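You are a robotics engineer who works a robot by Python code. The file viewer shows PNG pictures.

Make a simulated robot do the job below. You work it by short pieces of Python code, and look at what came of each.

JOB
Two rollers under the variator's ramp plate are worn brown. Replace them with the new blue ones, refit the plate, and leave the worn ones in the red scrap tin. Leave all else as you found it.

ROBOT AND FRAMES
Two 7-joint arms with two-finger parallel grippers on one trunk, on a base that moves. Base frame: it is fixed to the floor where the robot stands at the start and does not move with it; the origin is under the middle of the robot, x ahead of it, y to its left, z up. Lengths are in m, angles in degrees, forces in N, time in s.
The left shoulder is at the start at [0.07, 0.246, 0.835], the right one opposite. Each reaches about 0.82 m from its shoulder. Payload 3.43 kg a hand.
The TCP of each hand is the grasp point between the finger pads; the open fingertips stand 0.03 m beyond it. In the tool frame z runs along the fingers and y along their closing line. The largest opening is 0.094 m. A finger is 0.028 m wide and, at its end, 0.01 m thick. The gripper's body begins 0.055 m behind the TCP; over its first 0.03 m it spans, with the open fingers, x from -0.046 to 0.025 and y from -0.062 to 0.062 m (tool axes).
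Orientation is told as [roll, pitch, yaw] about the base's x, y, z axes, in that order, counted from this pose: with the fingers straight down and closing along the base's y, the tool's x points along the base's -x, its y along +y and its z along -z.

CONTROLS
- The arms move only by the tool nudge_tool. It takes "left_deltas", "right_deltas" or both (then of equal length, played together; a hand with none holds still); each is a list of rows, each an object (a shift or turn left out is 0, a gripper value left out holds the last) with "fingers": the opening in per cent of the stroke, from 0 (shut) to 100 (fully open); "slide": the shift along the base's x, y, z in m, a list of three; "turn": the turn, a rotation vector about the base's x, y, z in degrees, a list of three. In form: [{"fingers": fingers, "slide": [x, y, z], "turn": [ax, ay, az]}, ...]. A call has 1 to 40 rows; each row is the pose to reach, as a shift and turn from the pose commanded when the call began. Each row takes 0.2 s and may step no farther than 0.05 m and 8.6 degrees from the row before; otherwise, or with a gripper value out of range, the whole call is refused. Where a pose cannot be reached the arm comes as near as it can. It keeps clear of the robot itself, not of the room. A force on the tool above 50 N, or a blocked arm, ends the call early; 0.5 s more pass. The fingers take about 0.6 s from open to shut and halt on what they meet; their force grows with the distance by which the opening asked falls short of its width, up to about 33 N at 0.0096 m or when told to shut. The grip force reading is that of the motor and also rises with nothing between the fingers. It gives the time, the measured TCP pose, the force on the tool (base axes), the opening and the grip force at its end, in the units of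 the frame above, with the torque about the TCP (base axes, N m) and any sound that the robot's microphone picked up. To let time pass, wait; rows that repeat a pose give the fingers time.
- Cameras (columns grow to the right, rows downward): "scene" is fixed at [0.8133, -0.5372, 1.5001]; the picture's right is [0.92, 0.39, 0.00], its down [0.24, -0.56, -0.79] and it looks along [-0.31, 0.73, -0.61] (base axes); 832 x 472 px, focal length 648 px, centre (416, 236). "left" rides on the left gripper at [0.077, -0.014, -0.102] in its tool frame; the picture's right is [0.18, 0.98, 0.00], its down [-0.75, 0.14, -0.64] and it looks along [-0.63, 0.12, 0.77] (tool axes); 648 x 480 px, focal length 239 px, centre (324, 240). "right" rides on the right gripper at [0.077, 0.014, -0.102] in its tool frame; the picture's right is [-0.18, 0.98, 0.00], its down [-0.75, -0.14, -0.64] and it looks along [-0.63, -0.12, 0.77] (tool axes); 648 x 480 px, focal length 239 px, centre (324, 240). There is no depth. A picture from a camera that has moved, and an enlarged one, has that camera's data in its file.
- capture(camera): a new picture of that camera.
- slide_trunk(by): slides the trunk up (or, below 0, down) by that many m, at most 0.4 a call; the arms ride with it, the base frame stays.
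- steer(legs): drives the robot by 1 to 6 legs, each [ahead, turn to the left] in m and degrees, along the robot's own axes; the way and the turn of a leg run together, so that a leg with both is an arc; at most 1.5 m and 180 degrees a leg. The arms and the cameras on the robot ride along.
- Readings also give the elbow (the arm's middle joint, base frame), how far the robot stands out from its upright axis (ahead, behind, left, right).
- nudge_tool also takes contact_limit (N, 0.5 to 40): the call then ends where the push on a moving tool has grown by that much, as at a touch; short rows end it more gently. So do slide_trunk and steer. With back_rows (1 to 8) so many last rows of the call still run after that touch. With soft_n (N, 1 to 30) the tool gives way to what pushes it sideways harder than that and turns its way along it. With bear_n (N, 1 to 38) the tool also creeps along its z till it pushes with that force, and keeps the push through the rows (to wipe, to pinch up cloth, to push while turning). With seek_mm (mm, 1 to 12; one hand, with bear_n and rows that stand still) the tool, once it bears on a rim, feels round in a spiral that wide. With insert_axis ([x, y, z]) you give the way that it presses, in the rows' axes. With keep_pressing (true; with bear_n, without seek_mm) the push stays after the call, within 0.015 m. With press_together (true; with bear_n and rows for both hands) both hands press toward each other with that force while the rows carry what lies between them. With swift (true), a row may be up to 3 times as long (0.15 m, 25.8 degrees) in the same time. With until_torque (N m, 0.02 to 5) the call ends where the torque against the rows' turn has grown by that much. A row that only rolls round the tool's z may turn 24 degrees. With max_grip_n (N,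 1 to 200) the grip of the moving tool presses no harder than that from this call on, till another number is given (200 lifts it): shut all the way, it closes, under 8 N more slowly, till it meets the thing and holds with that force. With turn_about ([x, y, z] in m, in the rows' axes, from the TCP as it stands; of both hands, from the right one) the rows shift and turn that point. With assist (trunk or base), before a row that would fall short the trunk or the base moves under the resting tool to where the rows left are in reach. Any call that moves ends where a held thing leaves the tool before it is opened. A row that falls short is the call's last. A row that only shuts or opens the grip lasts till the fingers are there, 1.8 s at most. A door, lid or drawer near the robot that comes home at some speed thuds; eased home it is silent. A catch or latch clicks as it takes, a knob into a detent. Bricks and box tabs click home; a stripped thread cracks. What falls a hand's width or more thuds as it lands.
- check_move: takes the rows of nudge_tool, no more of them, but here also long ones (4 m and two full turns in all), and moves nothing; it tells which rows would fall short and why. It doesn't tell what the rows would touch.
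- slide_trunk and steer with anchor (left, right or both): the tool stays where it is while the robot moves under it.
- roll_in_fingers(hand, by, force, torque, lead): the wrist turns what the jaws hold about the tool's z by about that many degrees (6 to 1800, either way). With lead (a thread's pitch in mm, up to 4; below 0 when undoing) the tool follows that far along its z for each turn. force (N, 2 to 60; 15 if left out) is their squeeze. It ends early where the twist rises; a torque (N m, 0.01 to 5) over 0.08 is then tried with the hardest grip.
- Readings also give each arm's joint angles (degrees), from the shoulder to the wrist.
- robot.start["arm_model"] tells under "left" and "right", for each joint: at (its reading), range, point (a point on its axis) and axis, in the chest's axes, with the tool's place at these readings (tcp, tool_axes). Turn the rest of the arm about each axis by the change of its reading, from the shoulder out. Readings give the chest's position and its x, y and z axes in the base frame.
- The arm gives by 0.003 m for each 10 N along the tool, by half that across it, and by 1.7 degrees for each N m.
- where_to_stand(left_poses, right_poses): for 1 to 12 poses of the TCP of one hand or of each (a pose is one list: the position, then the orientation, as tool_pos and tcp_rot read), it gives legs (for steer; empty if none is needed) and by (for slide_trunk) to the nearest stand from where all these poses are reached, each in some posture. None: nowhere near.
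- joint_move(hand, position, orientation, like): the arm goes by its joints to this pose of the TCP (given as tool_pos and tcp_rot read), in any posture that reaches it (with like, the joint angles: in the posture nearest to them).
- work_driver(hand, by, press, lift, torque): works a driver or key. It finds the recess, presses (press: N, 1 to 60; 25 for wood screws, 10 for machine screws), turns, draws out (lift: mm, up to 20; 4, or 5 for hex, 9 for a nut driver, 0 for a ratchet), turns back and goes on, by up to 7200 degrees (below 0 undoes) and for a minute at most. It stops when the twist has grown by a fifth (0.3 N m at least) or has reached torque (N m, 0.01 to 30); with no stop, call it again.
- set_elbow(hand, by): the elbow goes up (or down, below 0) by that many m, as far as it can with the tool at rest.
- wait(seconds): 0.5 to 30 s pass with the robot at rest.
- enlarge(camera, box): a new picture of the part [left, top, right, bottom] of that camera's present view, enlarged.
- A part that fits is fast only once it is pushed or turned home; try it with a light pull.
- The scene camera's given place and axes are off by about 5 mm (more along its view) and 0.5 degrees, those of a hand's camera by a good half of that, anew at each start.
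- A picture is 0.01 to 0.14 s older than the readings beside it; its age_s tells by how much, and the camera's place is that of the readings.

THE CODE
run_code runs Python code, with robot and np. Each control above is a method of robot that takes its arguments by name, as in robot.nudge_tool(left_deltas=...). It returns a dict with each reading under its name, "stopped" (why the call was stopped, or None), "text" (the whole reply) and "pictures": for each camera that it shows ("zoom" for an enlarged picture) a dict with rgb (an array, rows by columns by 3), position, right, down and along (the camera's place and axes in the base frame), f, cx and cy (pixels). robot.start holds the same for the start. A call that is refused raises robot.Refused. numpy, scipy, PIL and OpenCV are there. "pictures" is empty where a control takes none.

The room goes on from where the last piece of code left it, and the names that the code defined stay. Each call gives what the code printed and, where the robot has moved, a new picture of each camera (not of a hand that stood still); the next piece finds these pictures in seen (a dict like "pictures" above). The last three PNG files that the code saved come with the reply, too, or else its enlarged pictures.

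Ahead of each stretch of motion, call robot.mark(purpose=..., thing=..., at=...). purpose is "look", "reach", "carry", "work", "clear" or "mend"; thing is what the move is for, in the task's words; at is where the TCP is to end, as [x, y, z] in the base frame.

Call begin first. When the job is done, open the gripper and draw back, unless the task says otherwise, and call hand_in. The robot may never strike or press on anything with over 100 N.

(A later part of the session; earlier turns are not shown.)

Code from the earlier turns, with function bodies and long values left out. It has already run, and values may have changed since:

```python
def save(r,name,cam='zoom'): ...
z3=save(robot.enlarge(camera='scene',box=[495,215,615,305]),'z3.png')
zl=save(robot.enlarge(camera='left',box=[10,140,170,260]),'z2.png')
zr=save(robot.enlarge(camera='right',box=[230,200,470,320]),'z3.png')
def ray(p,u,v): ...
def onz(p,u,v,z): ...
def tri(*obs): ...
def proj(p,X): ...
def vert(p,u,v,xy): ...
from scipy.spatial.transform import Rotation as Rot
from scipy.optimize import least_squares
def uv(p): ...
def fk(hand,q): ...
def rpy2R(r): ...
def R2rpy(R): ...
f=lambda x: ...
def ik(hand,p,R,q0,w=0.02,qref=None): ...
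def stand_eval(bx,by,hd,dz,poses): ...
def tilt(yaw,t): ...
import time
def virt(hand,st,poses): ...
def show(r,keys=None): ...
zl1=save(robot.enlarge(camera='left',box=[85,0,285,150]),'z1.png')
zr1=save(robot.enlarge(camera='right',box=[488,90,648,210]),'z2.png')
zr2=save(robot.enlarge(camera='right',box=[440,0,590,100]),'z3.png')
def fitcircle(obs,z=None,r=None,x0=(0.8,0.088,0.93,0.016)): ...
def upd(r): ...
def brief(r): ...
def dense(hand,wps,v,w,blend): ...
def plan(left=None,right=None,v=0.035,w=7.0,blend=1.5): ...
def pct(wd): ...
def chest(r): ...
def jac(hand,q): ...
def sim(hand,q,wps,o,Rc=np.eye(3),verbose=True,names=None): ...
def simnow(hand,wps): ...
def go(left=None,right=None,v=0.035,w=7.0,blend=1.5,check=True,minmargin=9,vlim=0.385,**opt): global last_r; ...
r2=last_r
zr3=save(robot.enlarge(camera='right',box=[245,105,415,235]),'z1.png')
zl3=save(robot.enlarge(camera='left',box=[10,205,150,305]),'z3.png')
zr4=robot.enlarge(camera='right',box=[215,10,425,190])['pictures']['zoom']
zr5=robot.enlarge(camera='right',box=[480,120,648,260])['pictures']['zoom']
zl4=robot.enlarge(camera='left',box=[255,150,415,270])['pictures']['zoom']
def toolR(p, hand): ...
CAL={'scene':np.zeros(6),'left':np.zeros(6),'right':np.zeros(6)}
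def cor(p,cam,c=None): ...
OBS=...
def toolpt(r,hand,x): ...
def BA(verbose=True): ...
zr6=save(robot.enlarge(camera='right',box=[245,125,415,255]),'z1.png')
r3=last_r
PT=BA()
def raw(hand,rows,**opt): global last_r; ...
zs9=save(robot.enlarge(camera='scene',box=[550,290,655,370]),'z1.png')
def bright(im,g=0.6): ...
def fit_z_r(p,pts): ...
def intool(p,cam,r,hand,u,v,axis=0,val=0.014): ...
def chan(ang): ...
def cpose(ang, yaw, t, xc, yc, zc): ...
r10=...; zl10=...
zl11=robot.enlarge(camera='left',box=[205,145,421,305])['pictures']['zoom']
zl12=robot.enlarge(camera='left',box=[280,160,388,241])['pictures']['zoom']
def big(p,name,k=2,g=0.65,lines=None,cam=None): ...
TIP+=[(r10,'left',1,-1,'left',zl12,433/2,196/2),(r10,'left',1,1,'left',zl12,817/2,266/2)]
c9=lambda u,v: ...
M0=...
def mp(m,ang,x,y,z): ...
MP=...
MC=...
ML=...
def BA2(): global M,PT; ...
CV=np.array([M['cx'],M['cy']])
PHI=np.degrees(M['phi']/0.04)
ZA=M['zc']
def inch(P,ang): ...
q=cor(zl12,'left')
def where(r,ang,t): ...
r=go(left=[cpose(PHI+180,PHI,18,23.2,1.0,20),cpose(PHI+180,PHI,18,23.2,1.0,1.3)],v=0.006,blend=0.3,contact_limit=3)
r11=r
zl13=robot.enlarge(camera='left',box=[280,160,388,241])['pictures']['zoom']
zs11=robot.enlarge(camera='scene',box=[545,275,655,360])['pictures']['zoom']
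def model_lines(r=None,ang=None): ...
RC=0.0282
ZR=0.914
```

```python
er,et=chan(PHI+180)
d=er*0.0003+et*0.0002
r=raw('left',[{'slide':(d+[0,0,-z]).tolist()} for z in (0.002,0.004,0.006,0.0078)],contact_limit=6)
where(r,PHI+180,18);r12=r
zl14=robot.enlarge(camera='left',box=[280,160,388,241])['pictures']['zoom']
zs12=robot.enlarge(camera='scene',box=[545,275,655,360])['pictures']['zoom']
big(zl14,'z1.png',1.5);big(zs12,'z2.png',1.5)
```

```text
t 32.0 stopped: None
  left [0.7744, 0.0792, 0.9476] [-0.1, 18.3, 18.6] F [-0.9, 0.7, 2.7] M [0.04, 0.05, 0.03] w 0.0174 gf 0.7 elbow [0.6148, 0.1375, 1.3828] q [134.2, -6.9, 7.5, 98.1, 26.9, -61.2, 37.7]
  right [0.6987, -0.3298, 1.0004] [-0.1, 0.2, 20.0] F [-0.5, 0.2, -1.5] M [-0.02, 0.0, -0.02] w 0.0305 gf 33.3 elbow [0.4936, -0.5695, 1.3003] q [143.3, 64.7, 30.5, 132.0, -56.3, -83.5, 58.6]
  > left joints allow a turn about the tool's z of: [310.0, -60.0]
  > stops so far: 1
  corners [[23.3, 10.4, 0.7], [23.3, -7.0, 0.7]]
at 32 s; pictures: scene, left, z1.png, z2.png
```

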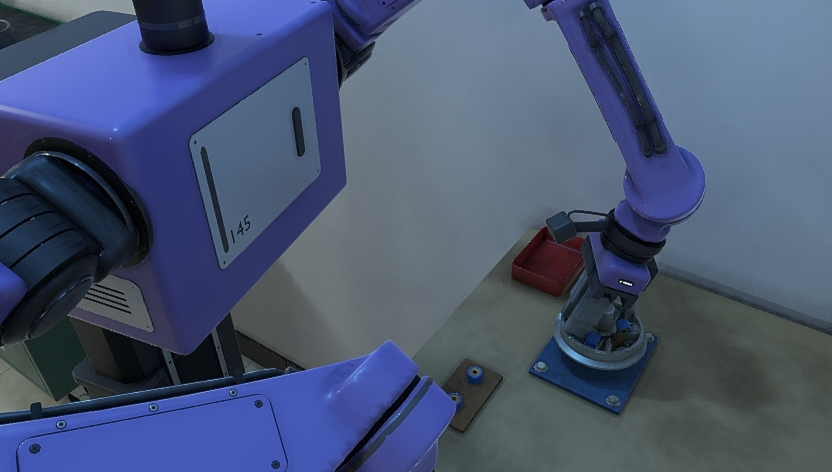

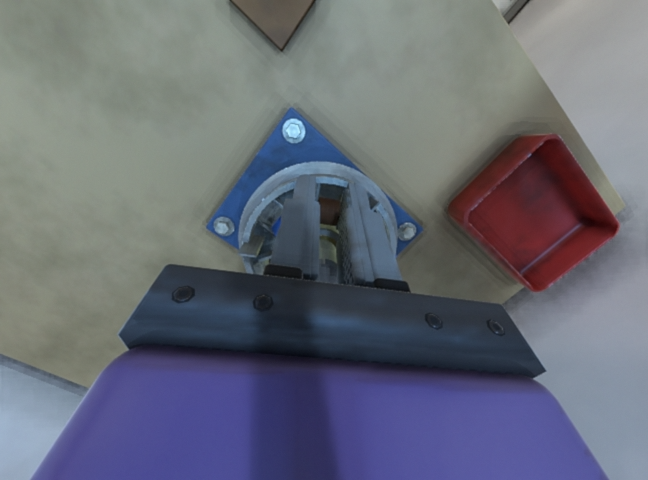

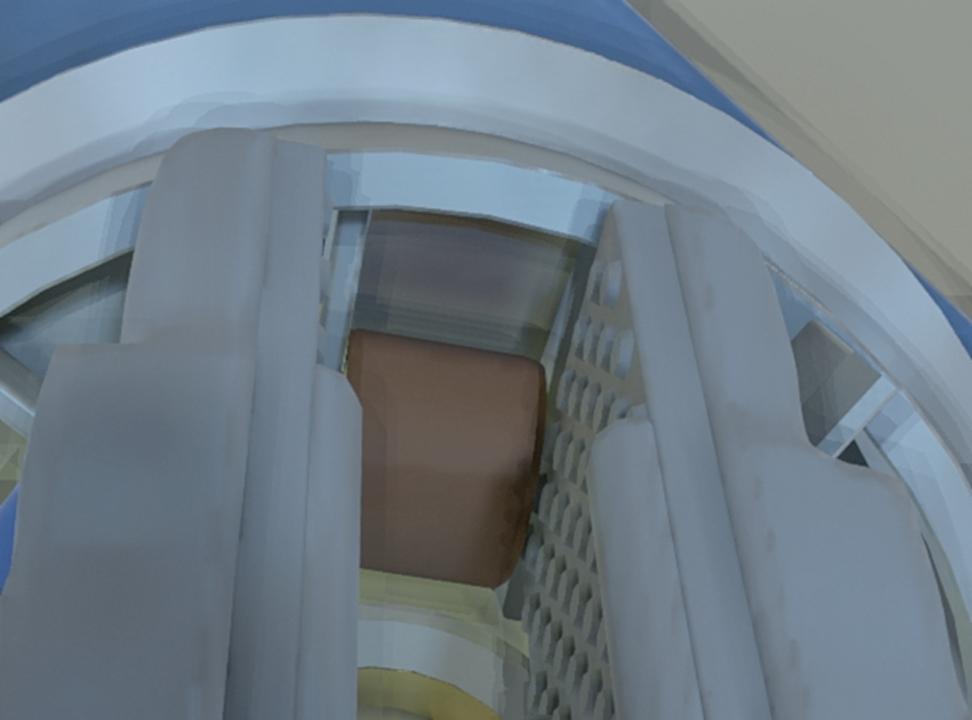

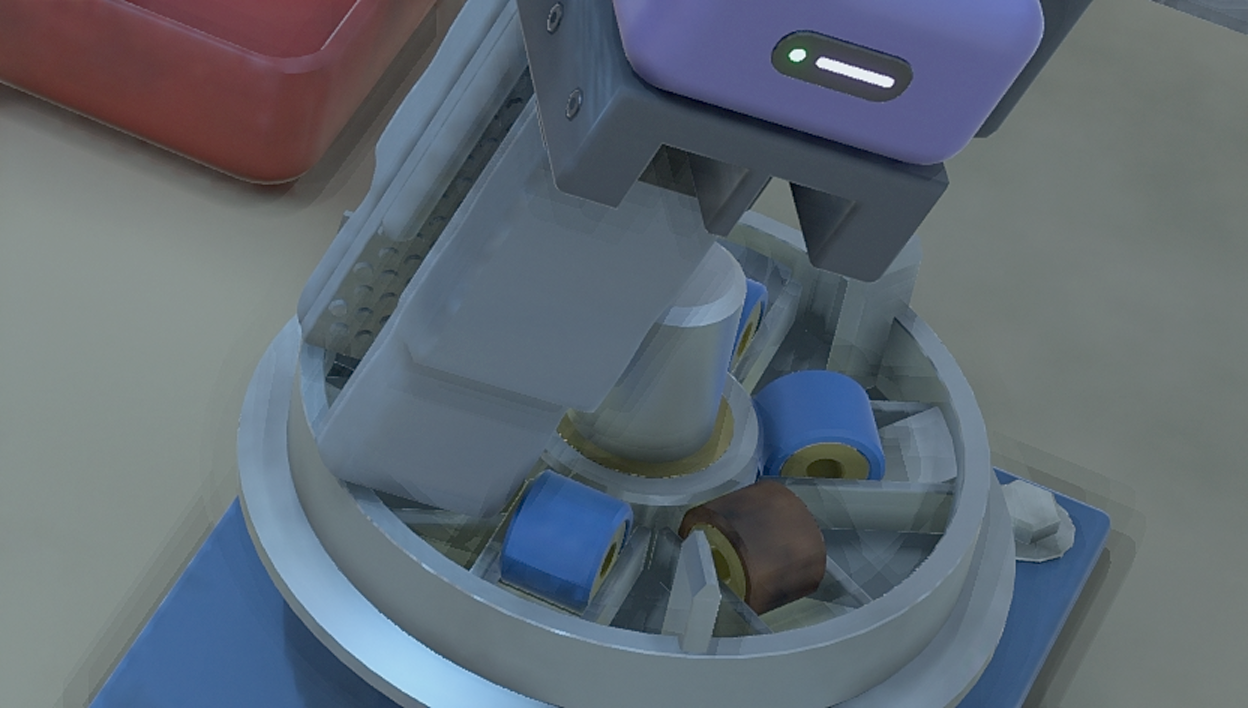

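```python
d=-et*0.001+np.array([0,0,0.0004])
r=raw('left',[{'slide':d.tolist(),'fingers':0},{'slide':d.tolist(),'fingers':0}])
where(r,PHI+180,18);r13=r
zl15=robot.enlarge(camera='left',box=[280,160,388,241])['pictures']['zoom']
if 0.010<r['left_width']<0.0150:
    robot.mark(purpose='carry',thing='worn brown roller',at=[0.70,0.235,0.90])
    r=raw('left',[{'slide':[0,0,z]} for z in (0.003,0.008,0.013,0.018,0.023,0.028,0.033)],contact_limit=8)
    where(r,PHI+180,18)
zl16=robot.enlarge(camera='left',box=[280,160,388,241])['pictures']['zoom']
zs13=robot.enlarge(camera='scene',box=[545,275,655,360])['pictures']['zoom']
big(zl15,'z1.png',1.5);big(zl16,'z2.png',1.5);big(zs13,'z3.png',1.5)
```

```text
t 32.5 stopped: None
  left [0.7737, 0.0796, 0.9484] [0.0, 18.3, 18.7] F [-0.6, 2.1, 4.0] M [0.08, 0.02, 0.01] w 0.0129 gf 32.7 elbow [0.6148, 0.1375, 1.3828] q [134.2, -6.9, 7.4, 98.2, 26.8, -61.2, 37.7]
  right [0.6985, -0.3294, 1.0005] [-0.1, 0.2, 20.0] F [-0.6, -0.2, -1.6] M [0.02, -0.03, 0.0] w 0.0305 gf 32.5 elbow [0.4936, -0.5695, 1.3003] q [143.3, 64.7, 30.5, 132.0, -56.4, -83.5, 58.6]
  > left joints allow a turn about the tool's z of: [310.0, -60.0]
  > stops so far: 1
  corners [[23.9, 7.5, 1.5], [23.9, -5.4, 1.5]]
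t 34.4 stopped: None
  left [0.7736, 0.0788, 0.981] [-0.1, 18.3, 18.7] F [0.4, 0.5, -0.4] M [0.0, 0.02, 0.01] w 0.0128 gf 33.0 elbow [0.6026, 0.143, 1.401] q [139.1, -6.2, 8.0, 99.4, 27.7, -65.4, 39.9]
  right [0.6988, -0.3299, 1.0003] [-0.1, 0.2, 20.0] F [-1.0, -0.3, -1.5] M [0.02, 0.04, -0.02] w 0.0305 gf 33.1 elbow [0.4936, -0.5695, 1.3003] q [143.3, 64.7, 30.5, 132.0, -56.3, -83.5, 58.6]
  > left joints allow a turn about the tool's z of: [320.0, -50.0]
  > stops so far: 1
  corners [[24.2, 8.2, 34.1], [24.2, -4.6, 34.1]]
at 34 s; pictures: scene, left, z1.png, z2.png, z3.png
```

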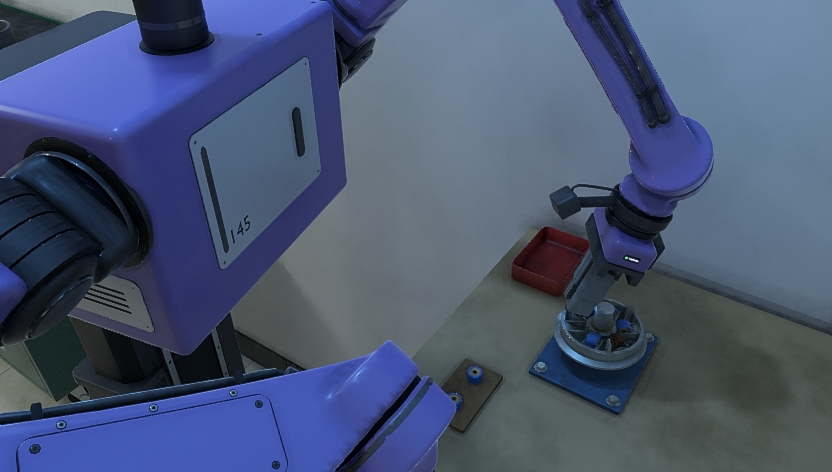

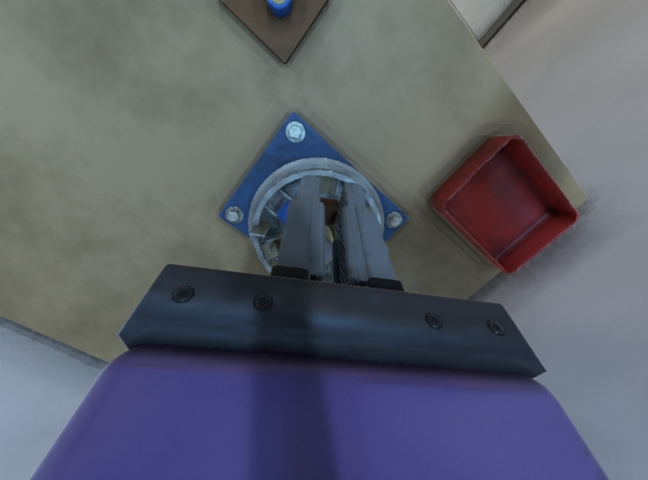

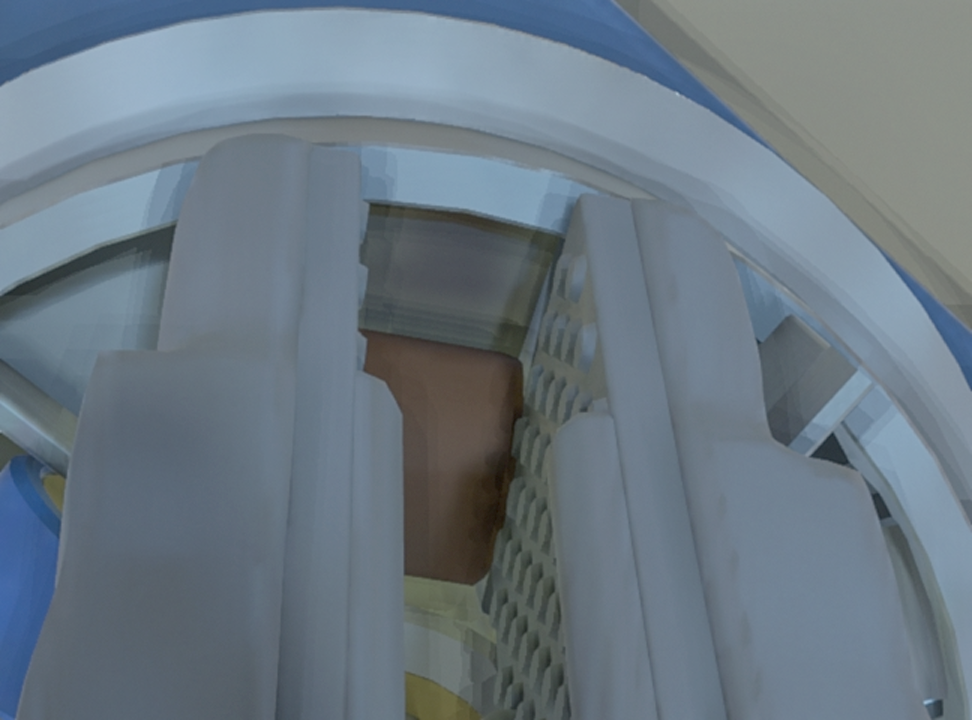

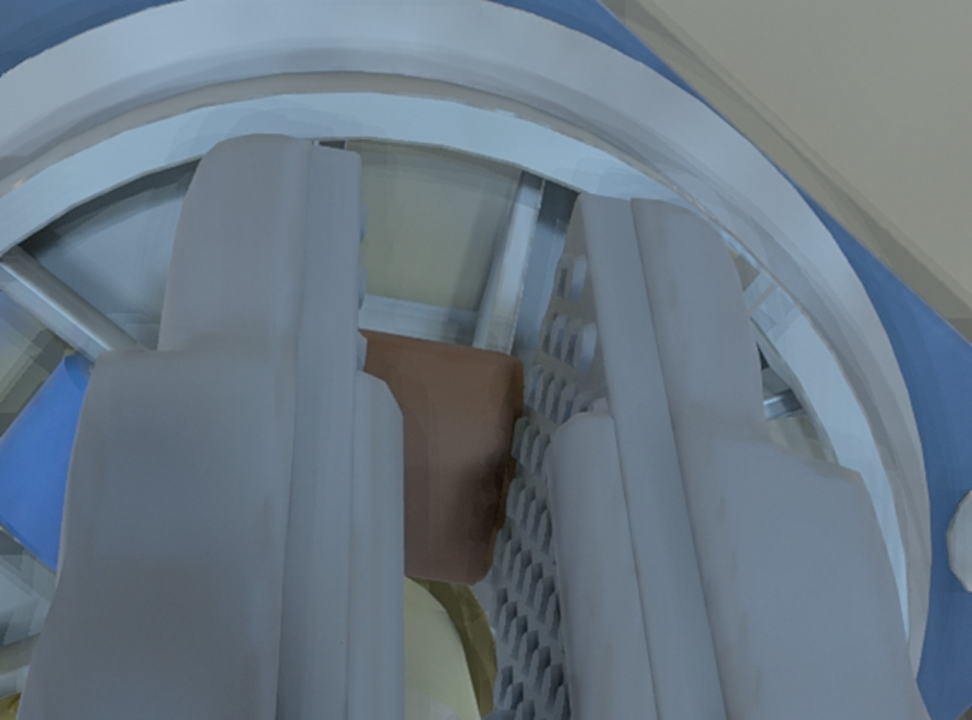

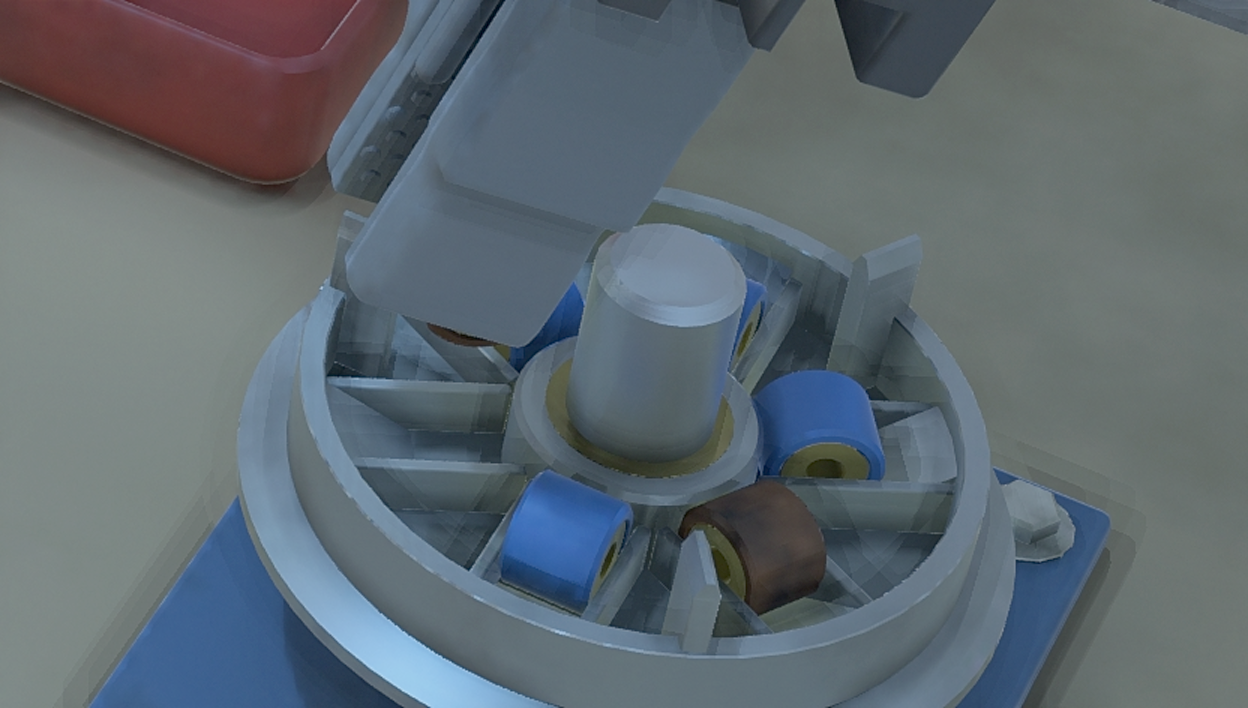

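```python
Lc=cor(seen['left'],'left');cz3=cor(z3,'scene')
rim=[tri((cz3,a,b),(Lc,c,d))for a,b,c,d in [(193,252,490,136),(448,360,431,200),(611,146,511,272),(370,58,579,214)]]
print(rim)
TINC=np.mean([x[0] for x in rim],axis=0);print(TINC)
def ppose(P,yaw,t,pt):
    R=tilt(yaw,t);return np.array(P)-R@np.array(pt),R
ROLL=rpy2R(r13['left_tcp_rot']).T@(np.r_[CV,ZA]+er*RC+et*0.001-np.array(r13['left_tool_pos']));print('roller in tool',ROLL)
W=[(*ppose([0.745,0.135,0.965],5,16,ROLL),),(*ppose([0.70,0.222,0.94],-11,12,ROLL),),(*ppose([0.70,0.222,0.874],-11,12,ROLL),None,0.02)]
simnow('left',W)
```

```text
[(array([0.6653, 0.1724, 0.9079]), [0.007, 0.007]), (array([0.7331, 0.16  , 0.9075]), [0.0001, 0.0001]), (array([0.7529, 0.3062, 0.8802]), [0.0005, 0.0005]), (array([0.6808, 0.2859, 0.9073]), [0.0009, 0.0009])]
[0.708025 0.231125 0.900725]
roller in tool [-1.03548228e-02  4.58952959e-05  3.27492014e-02]
   [0.744 0.135 0.999] q [147.  -2.   5. 110.  19. -62.  26.] elbow [0.57 0.17 1.43] vmax 0.274 margin 18
   [0.697 0.223 0.974] q [152.   6.  -4. 124.   2. -46.   3.] elbow [0.55 0.21 1.44] vmax 0.313 margin 18
   [0.697 0.223 0.908] q [139.   6.  -4. 120.  -1. -35.   1.] elbow [0.6  0.21 1.4 ] vmax 0.322 margin 21
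at 34 s; pictures: none, as the robot has not moved
```

```python
zl17=robot.enlarge(camera='left',box=[405,120,615,280])['pictures']['zoom']
L=[]
for z,col in ((0.886,(0,255,0)),(0.895,(0,255,255))):
    P=[onz(cz3,u,v,z) for u,v in [(193,252),(448,360),(611,146),(370,58),(193,252)]];L.append((P,col));print(z,np.round(P[:4],3).tolist(),np.mean(P[:4],axis=0))
big(zl17,'z1.png',1.5,lines=L,cam='left')
```

```text
0.886 [[0.653, 0.203, 0.886], [0.73, 0.185, 0.886], [0.753, 0.298, 0.886], [0.677, 0.314, 0.886]] [0.70313437 0.25002902 0.886     ]
0.895 [[0.655, 0.193, 0.895], [0.731, 0.175, 0.895], [0.754, 0.286, 0.895], [0.679, 0.302, 0.895]] [0.70475397 0.2385946  0.895     ]
at 34 s; pictures: z1.png
```

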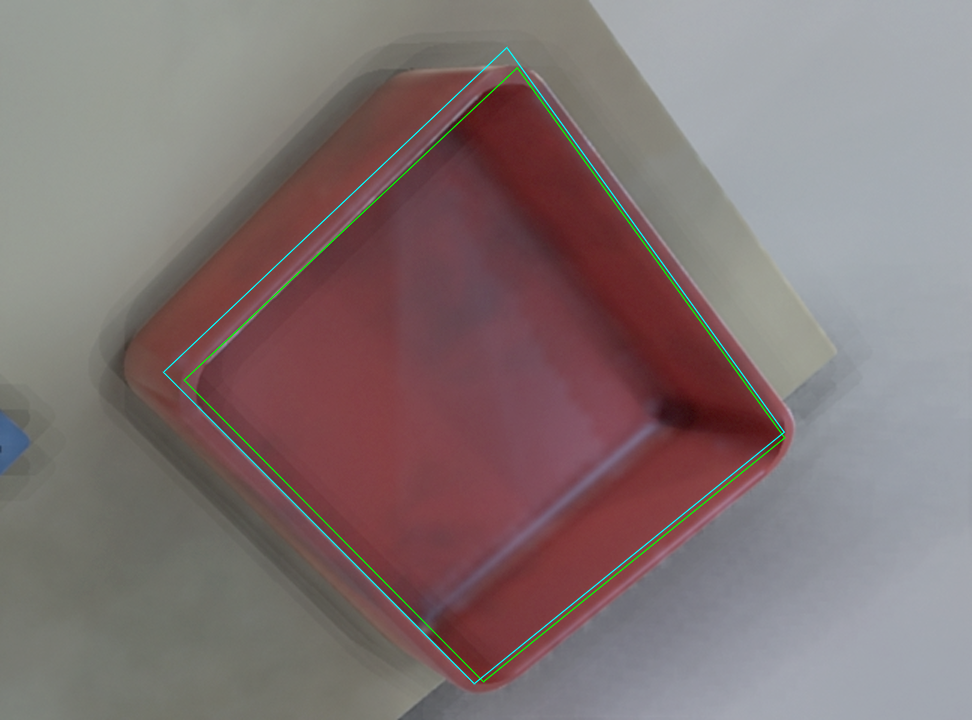

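```python
W=[(*ppose([0.75,0.135,0.965],5,16,ROLL),),(*ppose([0.716,0.232,0.94],-11,12,ROLL),),(*ppose([0.716,0.233,0.8745],-11,12,ROLL),None,0.02)]
robot.mark(purpose='carry',thing='worn brown roller',at=W[-1][0].round(4).tolist())
r=go(left=W,v=0.03,blend=1.5)
```

```text
t 37.0 stopped: None
  left [0.7141, 0.2344, 0.9066] [0.0, 12.0, -11.3] F [-0.8, -0.8, 0.4] M [0.0, 0.01, -0.02] w 0.0128 gf 33.0 elbow [0.6062, 0.2179, 1.3972] q [137.6, 7.3, -4.8, 116.1, -1.3, -38.2, 0.3]
  right [0.6991, -0.3298, 1.0003] [-0.1, 0.2, 20.0] F [0.1, 0.2, -2.1] M [0.0, -0.01, -0.03] w 0.0305 gf 32.9 elbow [0.4936, -0.5695, 1.3003] q [143.4, 64.7, 30.5, 132.0, -56.3, -83.5, 58.6]
  > left joints allow a turn about the tool's z of: [230.0, -140.0]
  > stops so far: 1
  left elbow v 0.332
at 37 s; pictures: scene, left
```

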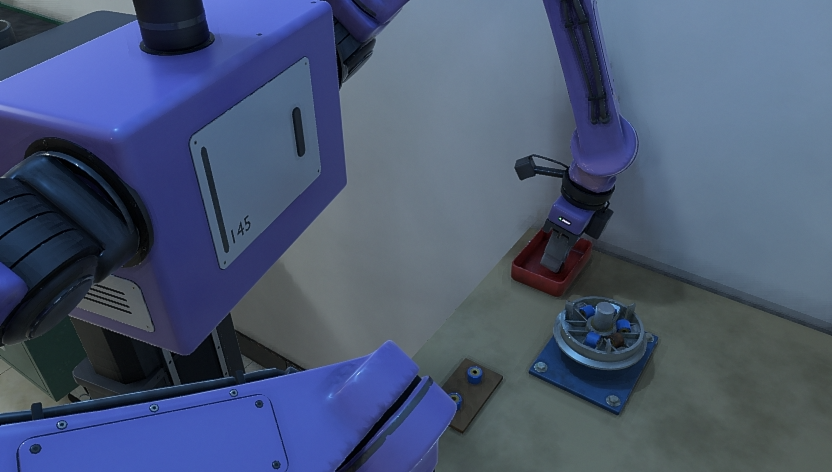

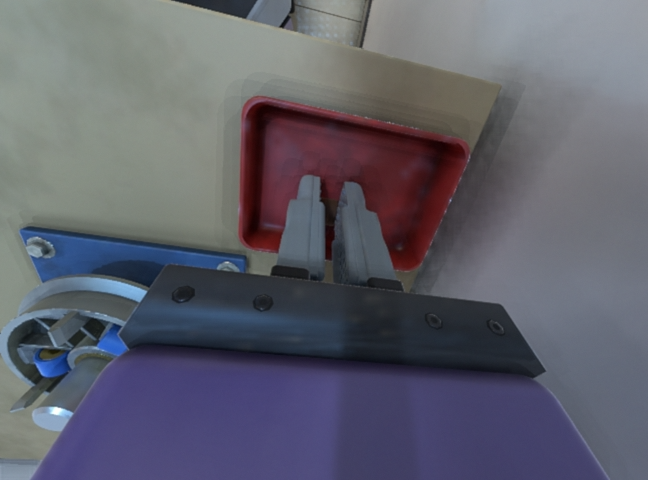

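```python
CV=np.array([0.7999,0.0887]);A2=PHI-60
robot.mark(purpose='clear',thing='worn brown roller',at=[0.714,0.234,0.97])
r=raw('left',[{'fingers':pct(0.0173)},{'fingers':pct(0.0173)}])
p,R=cpose(A2,A2,-18,23.3,1.0,30)
W=[([0.716,0.23,0.975],tilt(-14,9),None,0.025),([0.765,0.14,1.012],tilt(-28,-6)),(p+[0,0,0.032],R),(p,R,None,0.02)]
simnow('left',W+[cpose(A2,A2,-18,23.3,1.0,0)])
robot.mark(purpose='reach',thing='second worn brown roller',at=cpose(A2,A2,-18,23.3,1.0,1)[0].round(4).tolist())
r=go(left=W,v=0.03,blend=1.5)
if r:
    where(r,A2,-18);r14=r
    zl18=robot.enlarge(camera='left',box=[235,135,425,275])['pictures']['zoom']
    zs14=robot.enlarge(camera='scene',box=[550,275,660,360])['pictures']['zoom']
    big(zl18,'z1.png',2,lines=model_lines(r),cam='left');big(zs14,'z2.png',1.5,lines=model_lines(r),cam='scene')
```

```text
t 38.0 stopped: None
  left [0.7136, 0.2339, 0.9063] [0.0, 12.0, -11.3] F [-0.4, -0.3, -0.3] M [0.03, -0.01, 0.01] w 0.0168 gf 0.1 elbow [0.6059, 0.2157, 1.3958] q [137.6, 7.3, -4.7, 116.2, -1.3, -38.1, 0.3]
  right [0.6989, -0.3299, 1.0003] [-0.1, 0.2, 20.0] F [-0.2, -0.4, -1.3] M [0.0, -0.01, -0.04] w 0.0305 gf 32.9 elbow [0.4936, -0.5695, 1.3003] q [143.3, 64.7, 30.5, 132.0, -56.3, -83.5, 58.6]
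  > left joints allow a turn about the tool's z of: [230.0, -140.0]
  > stops so far: 1
   [0.716 0.23  0.975] q [151.   7.  -5. 121.  -0. -45.  -0.] elbow [0.55 0.22 1.44] vmax 0.328 margin 19
   [0.765 0.14  1.012] q [156.   6.   7. 121.  -3. -35.  -5.] elbow [0.53 0.2  1.45] vmax 0.318 margin 14
   [0.821 0.071 1.009] q [148.   9.  16. 113.  -9. -26. -14.] elbow [0.57 0.21 1.43] vmax 0.32 margin 15
   [0.821 0.071 0.977] q [143.   8.  15. 113. -11. -21. -16.] elbow [0.59 0.21 1.42] vmax 0.319 margin 24
   [0.821 0.071 0.947] q [138.   6.  15. 112. -12. -16. -17.] elbow [0.6 0.2 1.4] vmax 0.317 margin 29
t 41.1 stopped: None
  left [0.8212, 0.0722, 0.9779] [-0.2, -17.9, -40.7] F [0.1, -0.1, 0.1] M [0.02, -0.01, -0.02] w 0.0168 gf 0.1 elbow [0.5833, 0.2048, 1.416] q [143.3, 7.3, 15.2, 113.1, -9.9, -20.6, -15.6]
  right [0.6989, -0.3299, 1.0003] [-0.1, 0.2, 20.0] F [-0.2, -0.6, -1.3] M [0.02, 0.02, 0.0] w 0.0305 gf 33.2 elbow [0.4936, -0.5695, 1.3003] q [143.3, 64.7, 30.5, 132.0, -56.3, -83.5, 58.6]
  > left joints allow a turn about the tool's z of: [210.0, -170.0]
  > stops so far: 1
  left elbow v 0.315
  corners [[22.9, -6.9, 31.0], [22.7, 9.9, 31.0]]
at 41 s; pictures: scene, left, z1.png, z2.png
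```

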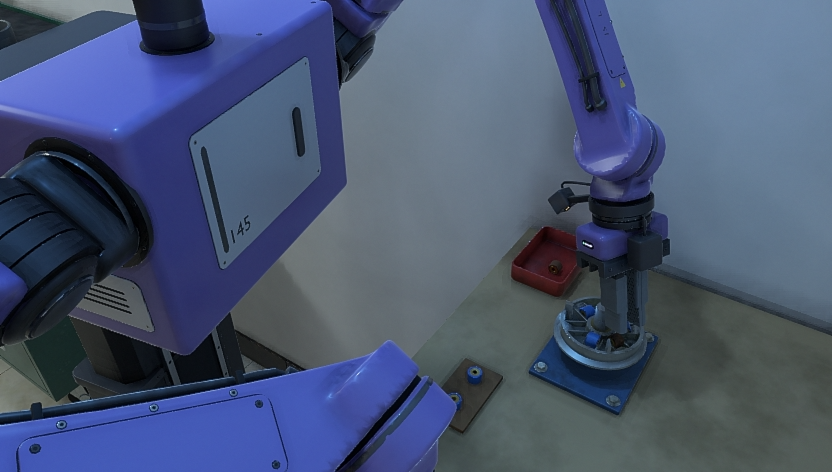

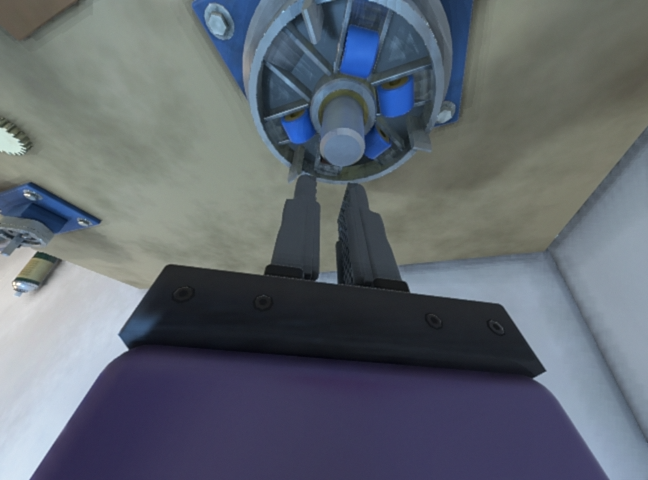

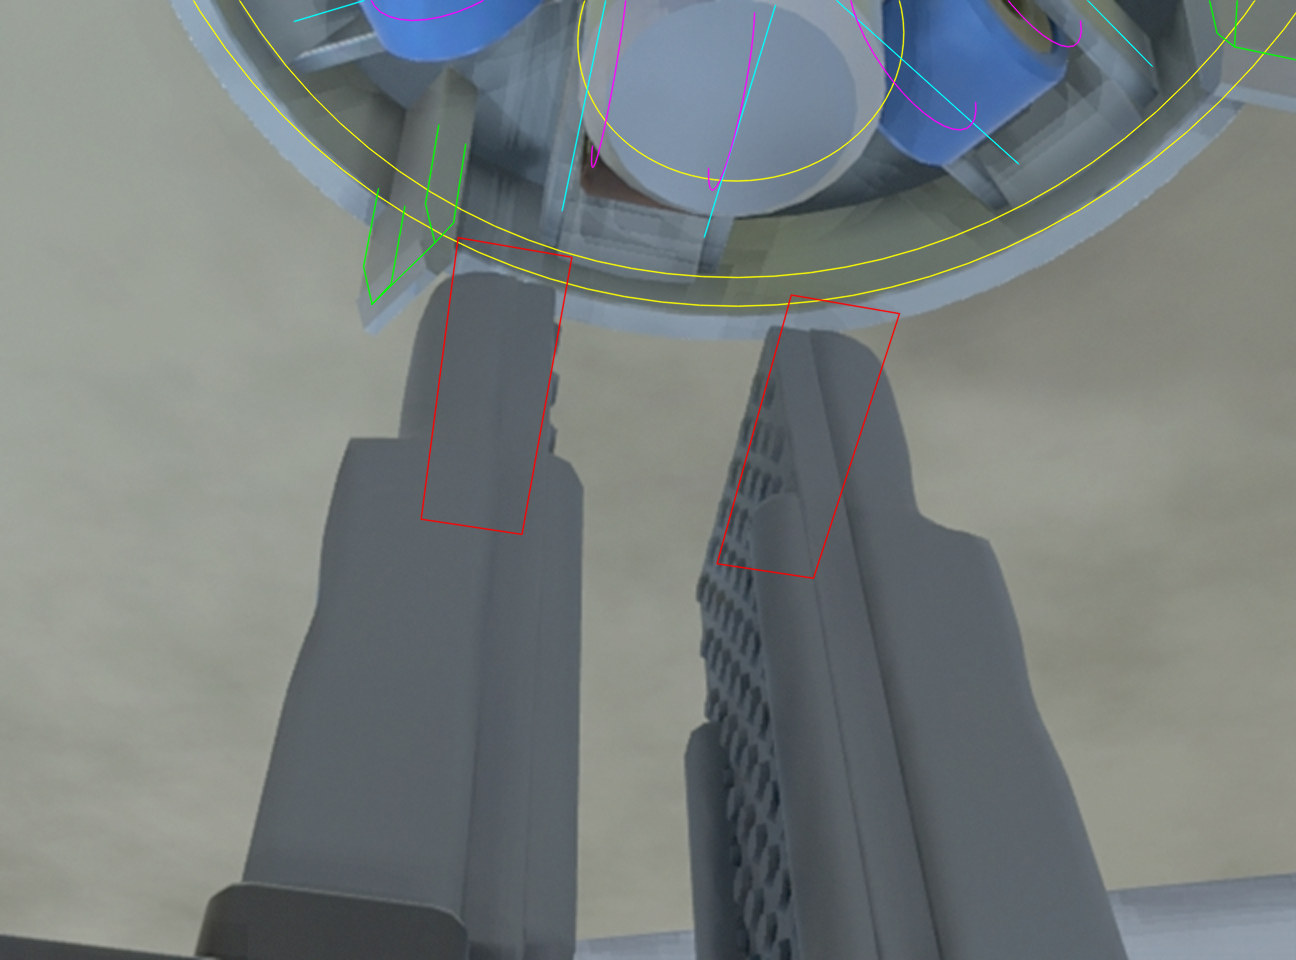

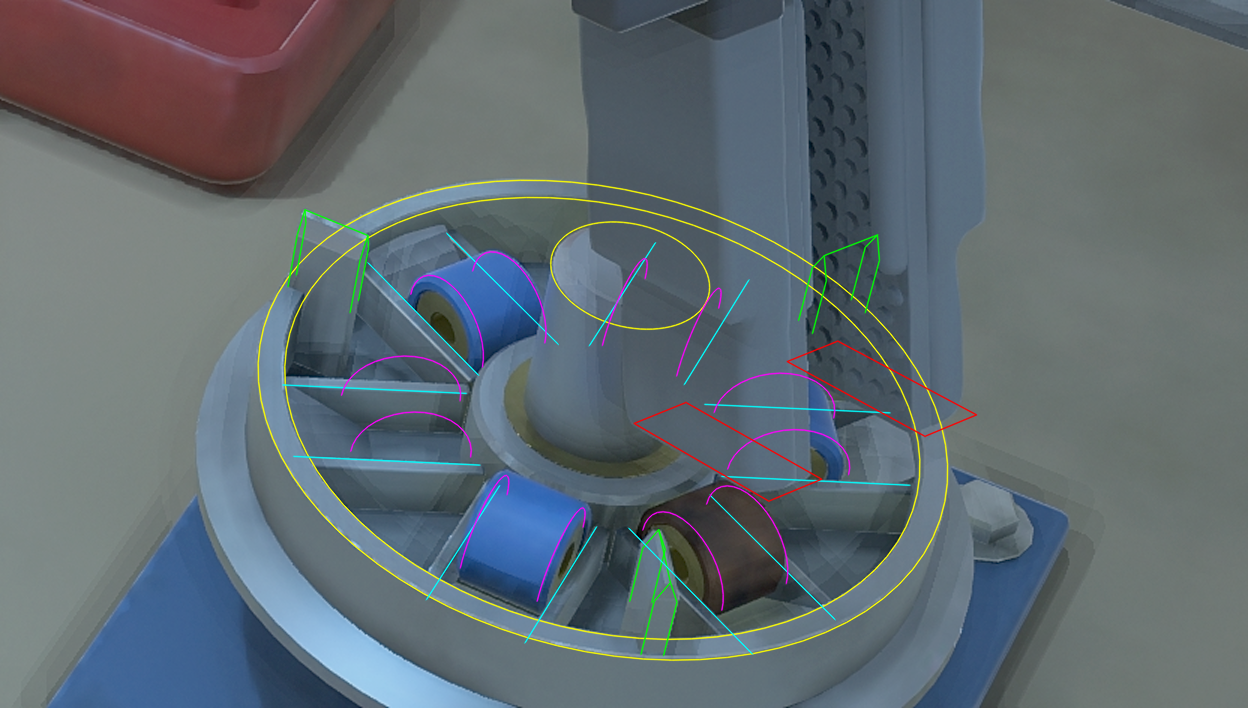

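```python
for nm,p,r_ in (('zl4',zl4,r2),('zl12',zl12,r10),('zl13',zl13,r11),('zl14',zl14,r12),('zl18',zl18,r14),('seen',seen['left'],r14)):
    R=rpy2R(r_['left_tcp_rot']);print(nm,(R.T@(p['position']-np.array(r_['left_tool_pos']))*1000).round(1),(R.T@p['along']).round(4),(R.T@p['right']).round(4),p['f'],p['cx'],p['cy'],p['age_s'])
```

```text
zl4 [  77.2  -14.9 -101.9] [-0.6313  0.1195  0.7663] [0.187  0.9824 0.001 ] 956.4 280.0 360.0 0.099
zl12 [  78.   -15.8 -101.4] [-0.6286  0.118   0.7688] [ 0.1829  0.9831 -0.0014] 1416.8 264.7 474.1 0.09
zl13 [ 78.7 -15.3 -99.8] [-0.6316  0.118   0.7662] [ 1.832e-01  9.831e-01 -3.000e-04] 1416.8 264.7 474.1 0.096
zl14 [  78.1  -15.9 -101.6] [-0.6309  0.1179  0.7669] [0.185  0.9828 0.0011] 1416.8 264.7 474.1 0.083
zl18 [  75.7  -16.1 -102.2] [-0.6327  0.1177  0.7654] [ 1.827e-01  9.832e-01 -1.000e-04] 815.4 303.5 359.4 0.081
seen [  75.7  -16.1 -102.2] [-0.6327  0.1177  0.7654] [ 1.827e-01  9.832e-01 -1.000e-04] 239.1 324.0 240.0 0.081
at 41 s; pictures: none, as the robot has not moved
```

```python
zl19=robot.enlarge(camera='left',box=[200,0,470,200])['pictures']['zoom']
zl20=robot.enlarge(camera='left',box=[275,120,383,200])['pictures']['zoom']
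big(zl19,'z1.png',2);big(zl20,'z2.png',2)
```

```text
at 41 s; pictures: z1.png, z2.png
```

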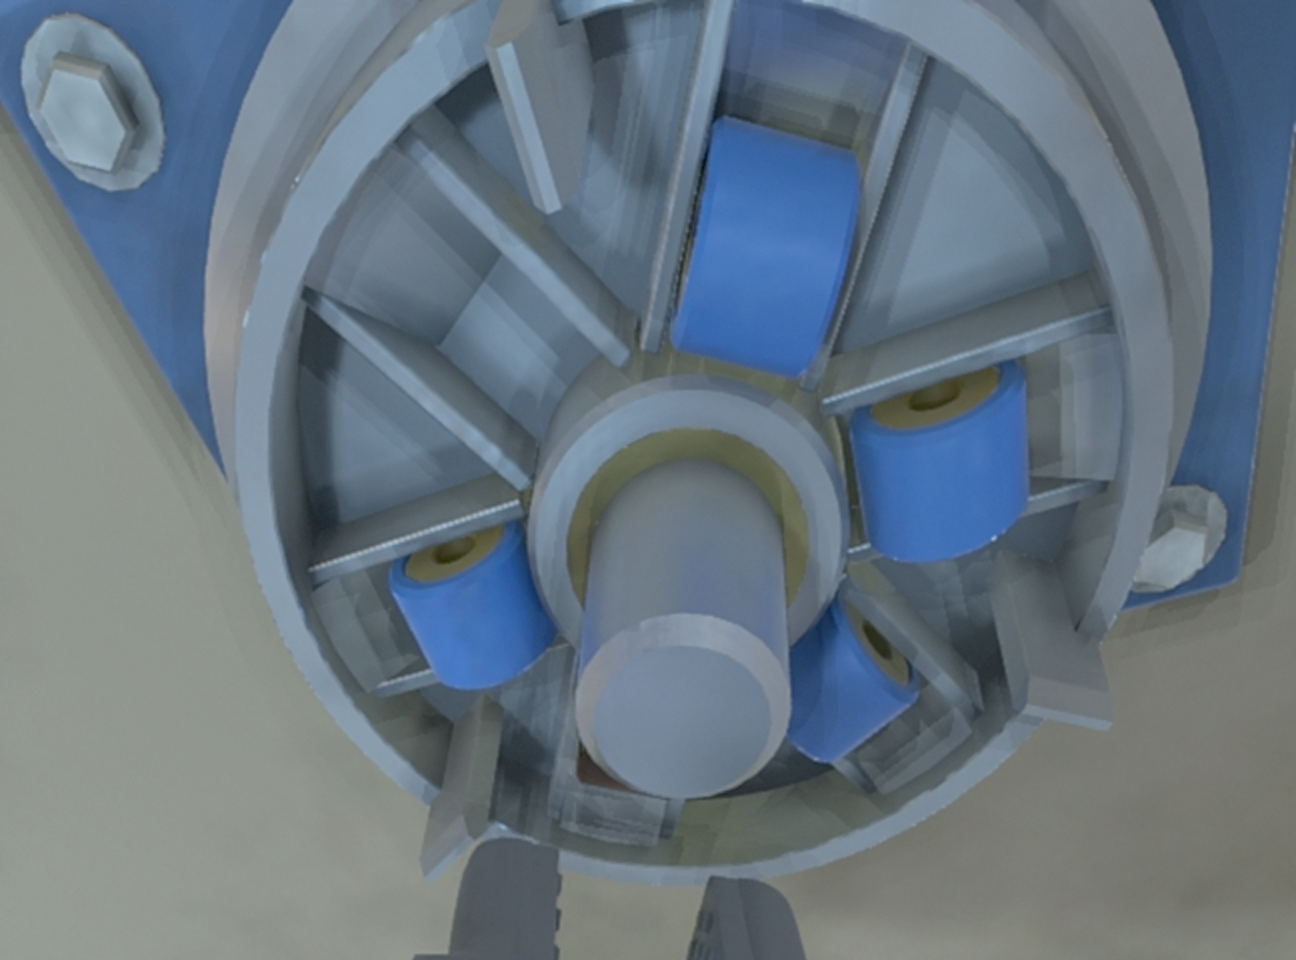

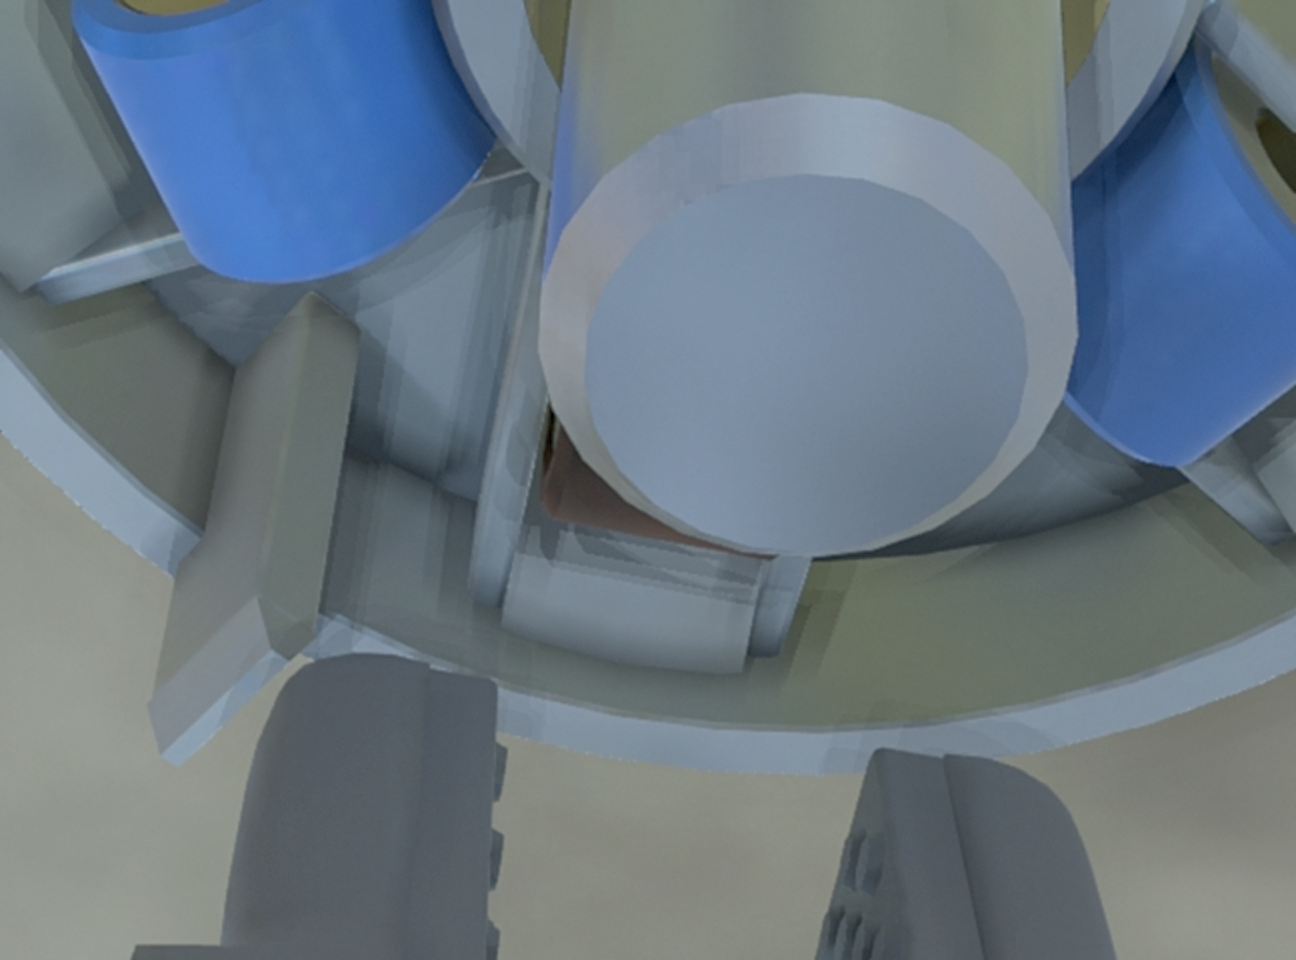

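```python
def rd(r,h): return (h,np.array(r[h+'_tool_pos']),rpy2R(r[h+'_tcp_rot']))
VIEW={'L0':rd(robot.start,'left'),'R0':rd(robot.start,'right'),'L1':('left',np.array([0.8299,0.223,1.0646]),rpy2R([0,-0.1,0])),'R1':('right',np.array([0.7138,-0.2272,1.0645]),rpy2R([0,0,0])),
'L2':rd(r2,'left'),'R2':rd(r2,'right'),'R3':rd(r3,'right'),'L10':rd(r10,'left'),'L14':rd(r14,'left')}
PV={}
for k,ps in {'L0':[zl],'R0':[zr],'L1':[zl1],'R1':[zr1,zr2],'L2':[zl3,zl4],'R2':[zr3,zr4,zr5],'R3':[zr6],'L10':[zl10,zl11,zl12],'L14':[zl18,zl19,zl20]}.items():
    for p in ps: PV[id(p)]=k
RV={(id(r2),'left'):'L2',(id(r2),'right'):'R2',(id(r3),'right'):'R3',(id(r10),'left'):'L10',(id(r14),'left'):'L14'}
def nomcam(h):
    s=1 if h=='left' else -1
    al=np.array([-0.631,0.118*s,0.7666]);ri=np.array([0.1835*s,0.983,0]);al/=np.linalg.norm(al);ri-=al*(ri@al);ri/=np.linalg.norm(ri)
    return np.array([0.077,-0.014*s,-0.102]),np.array([ri,np.cross(al,ri),al]).T
HC={'left':np.zeros(6),'right':np.zeros(6)}
def handcam(p,h,pos,R,c=None):
    c=HC[h] if c is None else c
    t,Mx=nomcam(h);q=dict(p);q['position']=pos+R@(t+c[:3]);q['right'],q['down'],q['along']=(R@Mx@Rot.from_rotvec(c[3:]).as_matrix()).T;return q
h2=lambda L:[(u/2,v/2) for u,v in L]
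OBS['shaft'].append(('left',zl20,807/2,362/2));OBS['b1'].append(('left',zl19,80/2,120/2))
TIP+=[(r14,'left',1,-1,'left',zl20,497/2,683/2),(r14,'left',1,1,'left',zl20,876/2,749/2)]
MP+=[(270,'ri',0,'zt','left',zl20,288/2,659/2),(270,'ro',0,'zt','left',zl20,177/2,766/2),(270,'ri',-1,'zs','left',zl20,258/2,598/2),(270,'ri',1,'zs','left',zl20,318/2,620/2),(270,'ro',-1,'zs','left',zl20,149/2,706/2),
(150,'ri',0,'zt','left',zl19,548/2,212/2),(150,'ro',0,'zt','left',zl19,497/2,50/2),(30,'ro',0,'zt','left',zl19,1109/2,729/2),(30,'ri',0,'zt','left',zl19,1024/2,712/2)]
MC+=[('rwi','zw','left',zl19,h2([(270,450),(303,292),(400,135),(930,55),(1085,225),(1125,400),(1105,570),(313,620),(400,750),(650,864),(850,835),(980,740)])),
('rwo','zw','left',zl19,h2([(237,450),(262,270),(360,95),(1100,140),(1162,400),(1140,565),(290,655),(400,785),(660,884),(860,858),(1000,760)]))]
ML+=[(300,-1,'yi','left',zl20,h2([(503,605),(527,510)])),(300,-1,'yo','left',zl20,h2([(471,590),(490,430)])),(300,1,'yi','left',zl20,h2([(750,655),(775,565)])),(300,1,'yo','left',zl20,h2([(778,655),(810,562)]))]
def BA3():
    global M,PT,VE,TIPF
    names=list(OBS);X0=np.array([PT[n] for n in names]);mk=list(M);nm=len(mk);vk=list(VIEW);nv=len(vk)
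    def unpack(x):
        return x[:6],{'left':x[6:12],'right':x[12:18]},x[18:21],dict(zip(mk,x[21:21+nm])),dict(zip(vk,x[21+nm:21+nm+6*nv].reshape(-1,6))),x[21+nm+6*nv:].reshape(-1,3)
    def res(x):
        cs,hc,tip,m,ve,X=unpack(x);out=[];cache={}
        VP={k:(VIEW[k][1]+ve[k][:3],Rot.from_rotvec(ve[k][3:]).as_matrix()@VIEW[k][2]) for k in vk}
        def C(p,cam):
            if id(p) not in cache: cache[id(p)]=cor(p,'scene',cs) if cam=='scene' else handcam(p,cam,*VP[PV[id(p)]],hc[cam])
            return cache[id(p)]
        def pr(P,cam,p,u,v,s):
            q=C(p,cam);return list((proj(q,P)-[u,v])/(1+s/np.linalg.norm(P-q['position'])*p['f']))
        for n,P in zip(names,X):
            for cam,p,u,v in OBS[n]: out+=pr(P,cam,p,u,v,0.0003)
        for r_,h,sx,sy,cam,p,u,v in TIP:
            pos,R=VP[RV[(id(r_),h)]];out+=pr(pos+R@[tip[0]*sx,sy*(r_[h+'_width']/2+tip[1]),tip[2]],cam,p,u,v,0.0001 if cam==h else 0.0005)
        for ang,rk,s,zk,cam,p,u,v in MP: out+=pr(mp(m,ang,m[rk],s*m['ht'],m[zk]),cam,p,u,v,0.0002)
        for rk,zk,cam,p,pts in MC:
            for u,v in pts: P=onz(C(p,cam),u,v,m[zk]);out.append((np.hypot(P[0]-m['cx'],P[1]-m['cy'])-m[rk])/0.0006)
        for ang,s,yk,cam,p,pts in ML:
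            a=np.radians(ang)+m['phi']/0.04
            for u,v in pts: P=onz(C(p,cam),u,v,m['zc']);out.append((-(P[0]-m['cx'])*np.sin(a)+(P[1]-m['cy'])*np.cos(a)-s*m[yk])/0.0003)
        out+=list((X[names.index('shaft')][:2]-[m['cx'],m['cy']])/0.0001)
        out+=list(cs/([.005,.005,.008]+[np.radians(.5)]*3))
        for h in hc: out+=list(hc[h]/([.003]*3+[np.radians(.3)]*3))
        for k in vk: out+=list(ve[k]/([.003 if k[1:]=='0' else .0008]*3+[np.radians(.15)]*3))
        out+=list((tip-[0.0138,0.001,0.0297])/0.0005)
        return np.array(out)
    s=least_squares(res,np.r_[CAL['scene'],HC['left'],HC['right'],0.0138,0.001,0.03,[M[k] for k in mk],np.zeros(6*nv),X0.ravel()],x_scale=0.001,max_nfev=8)
    cs,hc,TIPF,M,VE,X=unpack(s.x);CAL['scene']=cs;HC.update(hc);PT=dict(zip(names,X))
    print('rms',np.sqrt((s.fun**2).mean()),'max',np.abs(s.fun).max(),'tip',TIPF.round(4))
    for k,c in [('scene',cs)]+list(hc.items())+list(VE.items()): print(k,(c[:3]*1000).round(1),np.degrees(c[3:]).round(2))
    print({k:round(float(v)*1000,2) for k,v in M.items()},'phi',np.degrees(M['phi']/0.04))
    print({k:v.round(4).tolist() for k,v in PT.items() if k in ('A','B','shaft','c1','c2','c3','c4')})
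t=time.time();BA3();print(time.time()-t)
CV=np.array([M['cx'],M['cy']]);PHI=np.degrees(M['phi']/0.04);ZA=M['zc'];A2=PHI-60
def where2(r,e,ang,t):
    pos=np.array(r['left_tool_pos'])+e[:3];R=Rot.from_rotvec(e[3:]).as_matrix()@rpy2R(r['left_tcp_rot'])
    print('  true corners',[inch(pos+R@[-0.014 if t>0 else 0.014,sy*r['left_width']/2,0.03],ang).tolist() for sy in (-1,1)],R2rpy(R).round(1))
where(r14,A2,-18);where2(r14,VE['L14'],A2,-18)
where(r10,PHI+180,18);where2(r10,VE['L10'],PHI+180,18);where(r13,PHI+180,18)
```

```text
rms 0.623800883467748 max 3.0280879152506937 tip [0.0137 0.0009 0.0296]
scene [ 2.9 -3.8 -3.1] [ 0.11 -0.16  0.51]
left [-3.3 -2.2  4.6] [-0.26  0.06 -0.06]
right [ 3.1 -2.1 -1.1] [-0.02  0.27  0.07]
L0 [-0.8  0.6 -0. ] [ 0.07 -0.02  0.  ]
R0 [ 1.4 -0.1  1.4] [ 0.   -0.03 -0.01]
L1 [-0.3  0.3  0.1] [ 0.04 -0.02 -0.05]
R1 [-0.2  0.2  0.3] [ 0.08 -0.    0.07]
L2 [0.7 0.3 0.3] [-0.03 -0.06  0.21]
R2 [ 0.   0.3 -0.4] [-0.09  0.   -0.09]
R3 [0.1 0.2 0. ] [ 0.08 -0.02  0.1 ]
L10 [ 0.3 -1.1 -0.6] [-0.09 -0.02 -0.12]
L14 [-0.8 -0.4  0.1] [-0.01  0.06 -0.04]
{'cx': 800.23, 'cy': 89.15, 'phi': 13.1, 'ri': 39.45, 'ro': 49.83, 'ht': 1.65, 'zt': 934.89, 'zs': 931.15, 'rwo': 50.69, 'rwi': 46.68, 'zw': 920.12, 'yi': 7.57, 'yo': 9.47, 'zc': 914.43} phi 18.770714059563637
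{'A': [0.6586, -0.0611, 0.8795], 'B': [0.6683, -0.012, 0.8794], 'shaft': [0.8003, 0.0892, 0.9488], 'c1': [0.6267, -0.0797, 0.8652], 'c2': [0.6458, 0.0181, 0.8642], 'c3': [0.7002, 0.0069, 0.8654], 'c4': [0.6808, -0.0904, 0.8655]}
6.681862115859985
  corners [[22.9, -7.5, 30.7], [22.8, 9.3, 30.6]]
  true corners [[22.5, -8.3, 30.8], [22.4, 8.5, 30.7]] [ -0.2 -17.9 -40.7]
  corners [[22.6, 9.3, 30.8], [22.6, -8.0, 30.9]]
  true corners [[22.7, 10.5, 30.2], [22.7, -6.8, 30.2]] [ 0.2 17.9 18.8]
  corners [[24.3, 7.0, 1.1], [24.3, -5.9, 1.1]]
at 41 s; pictures: none, as the robot has not moved
```

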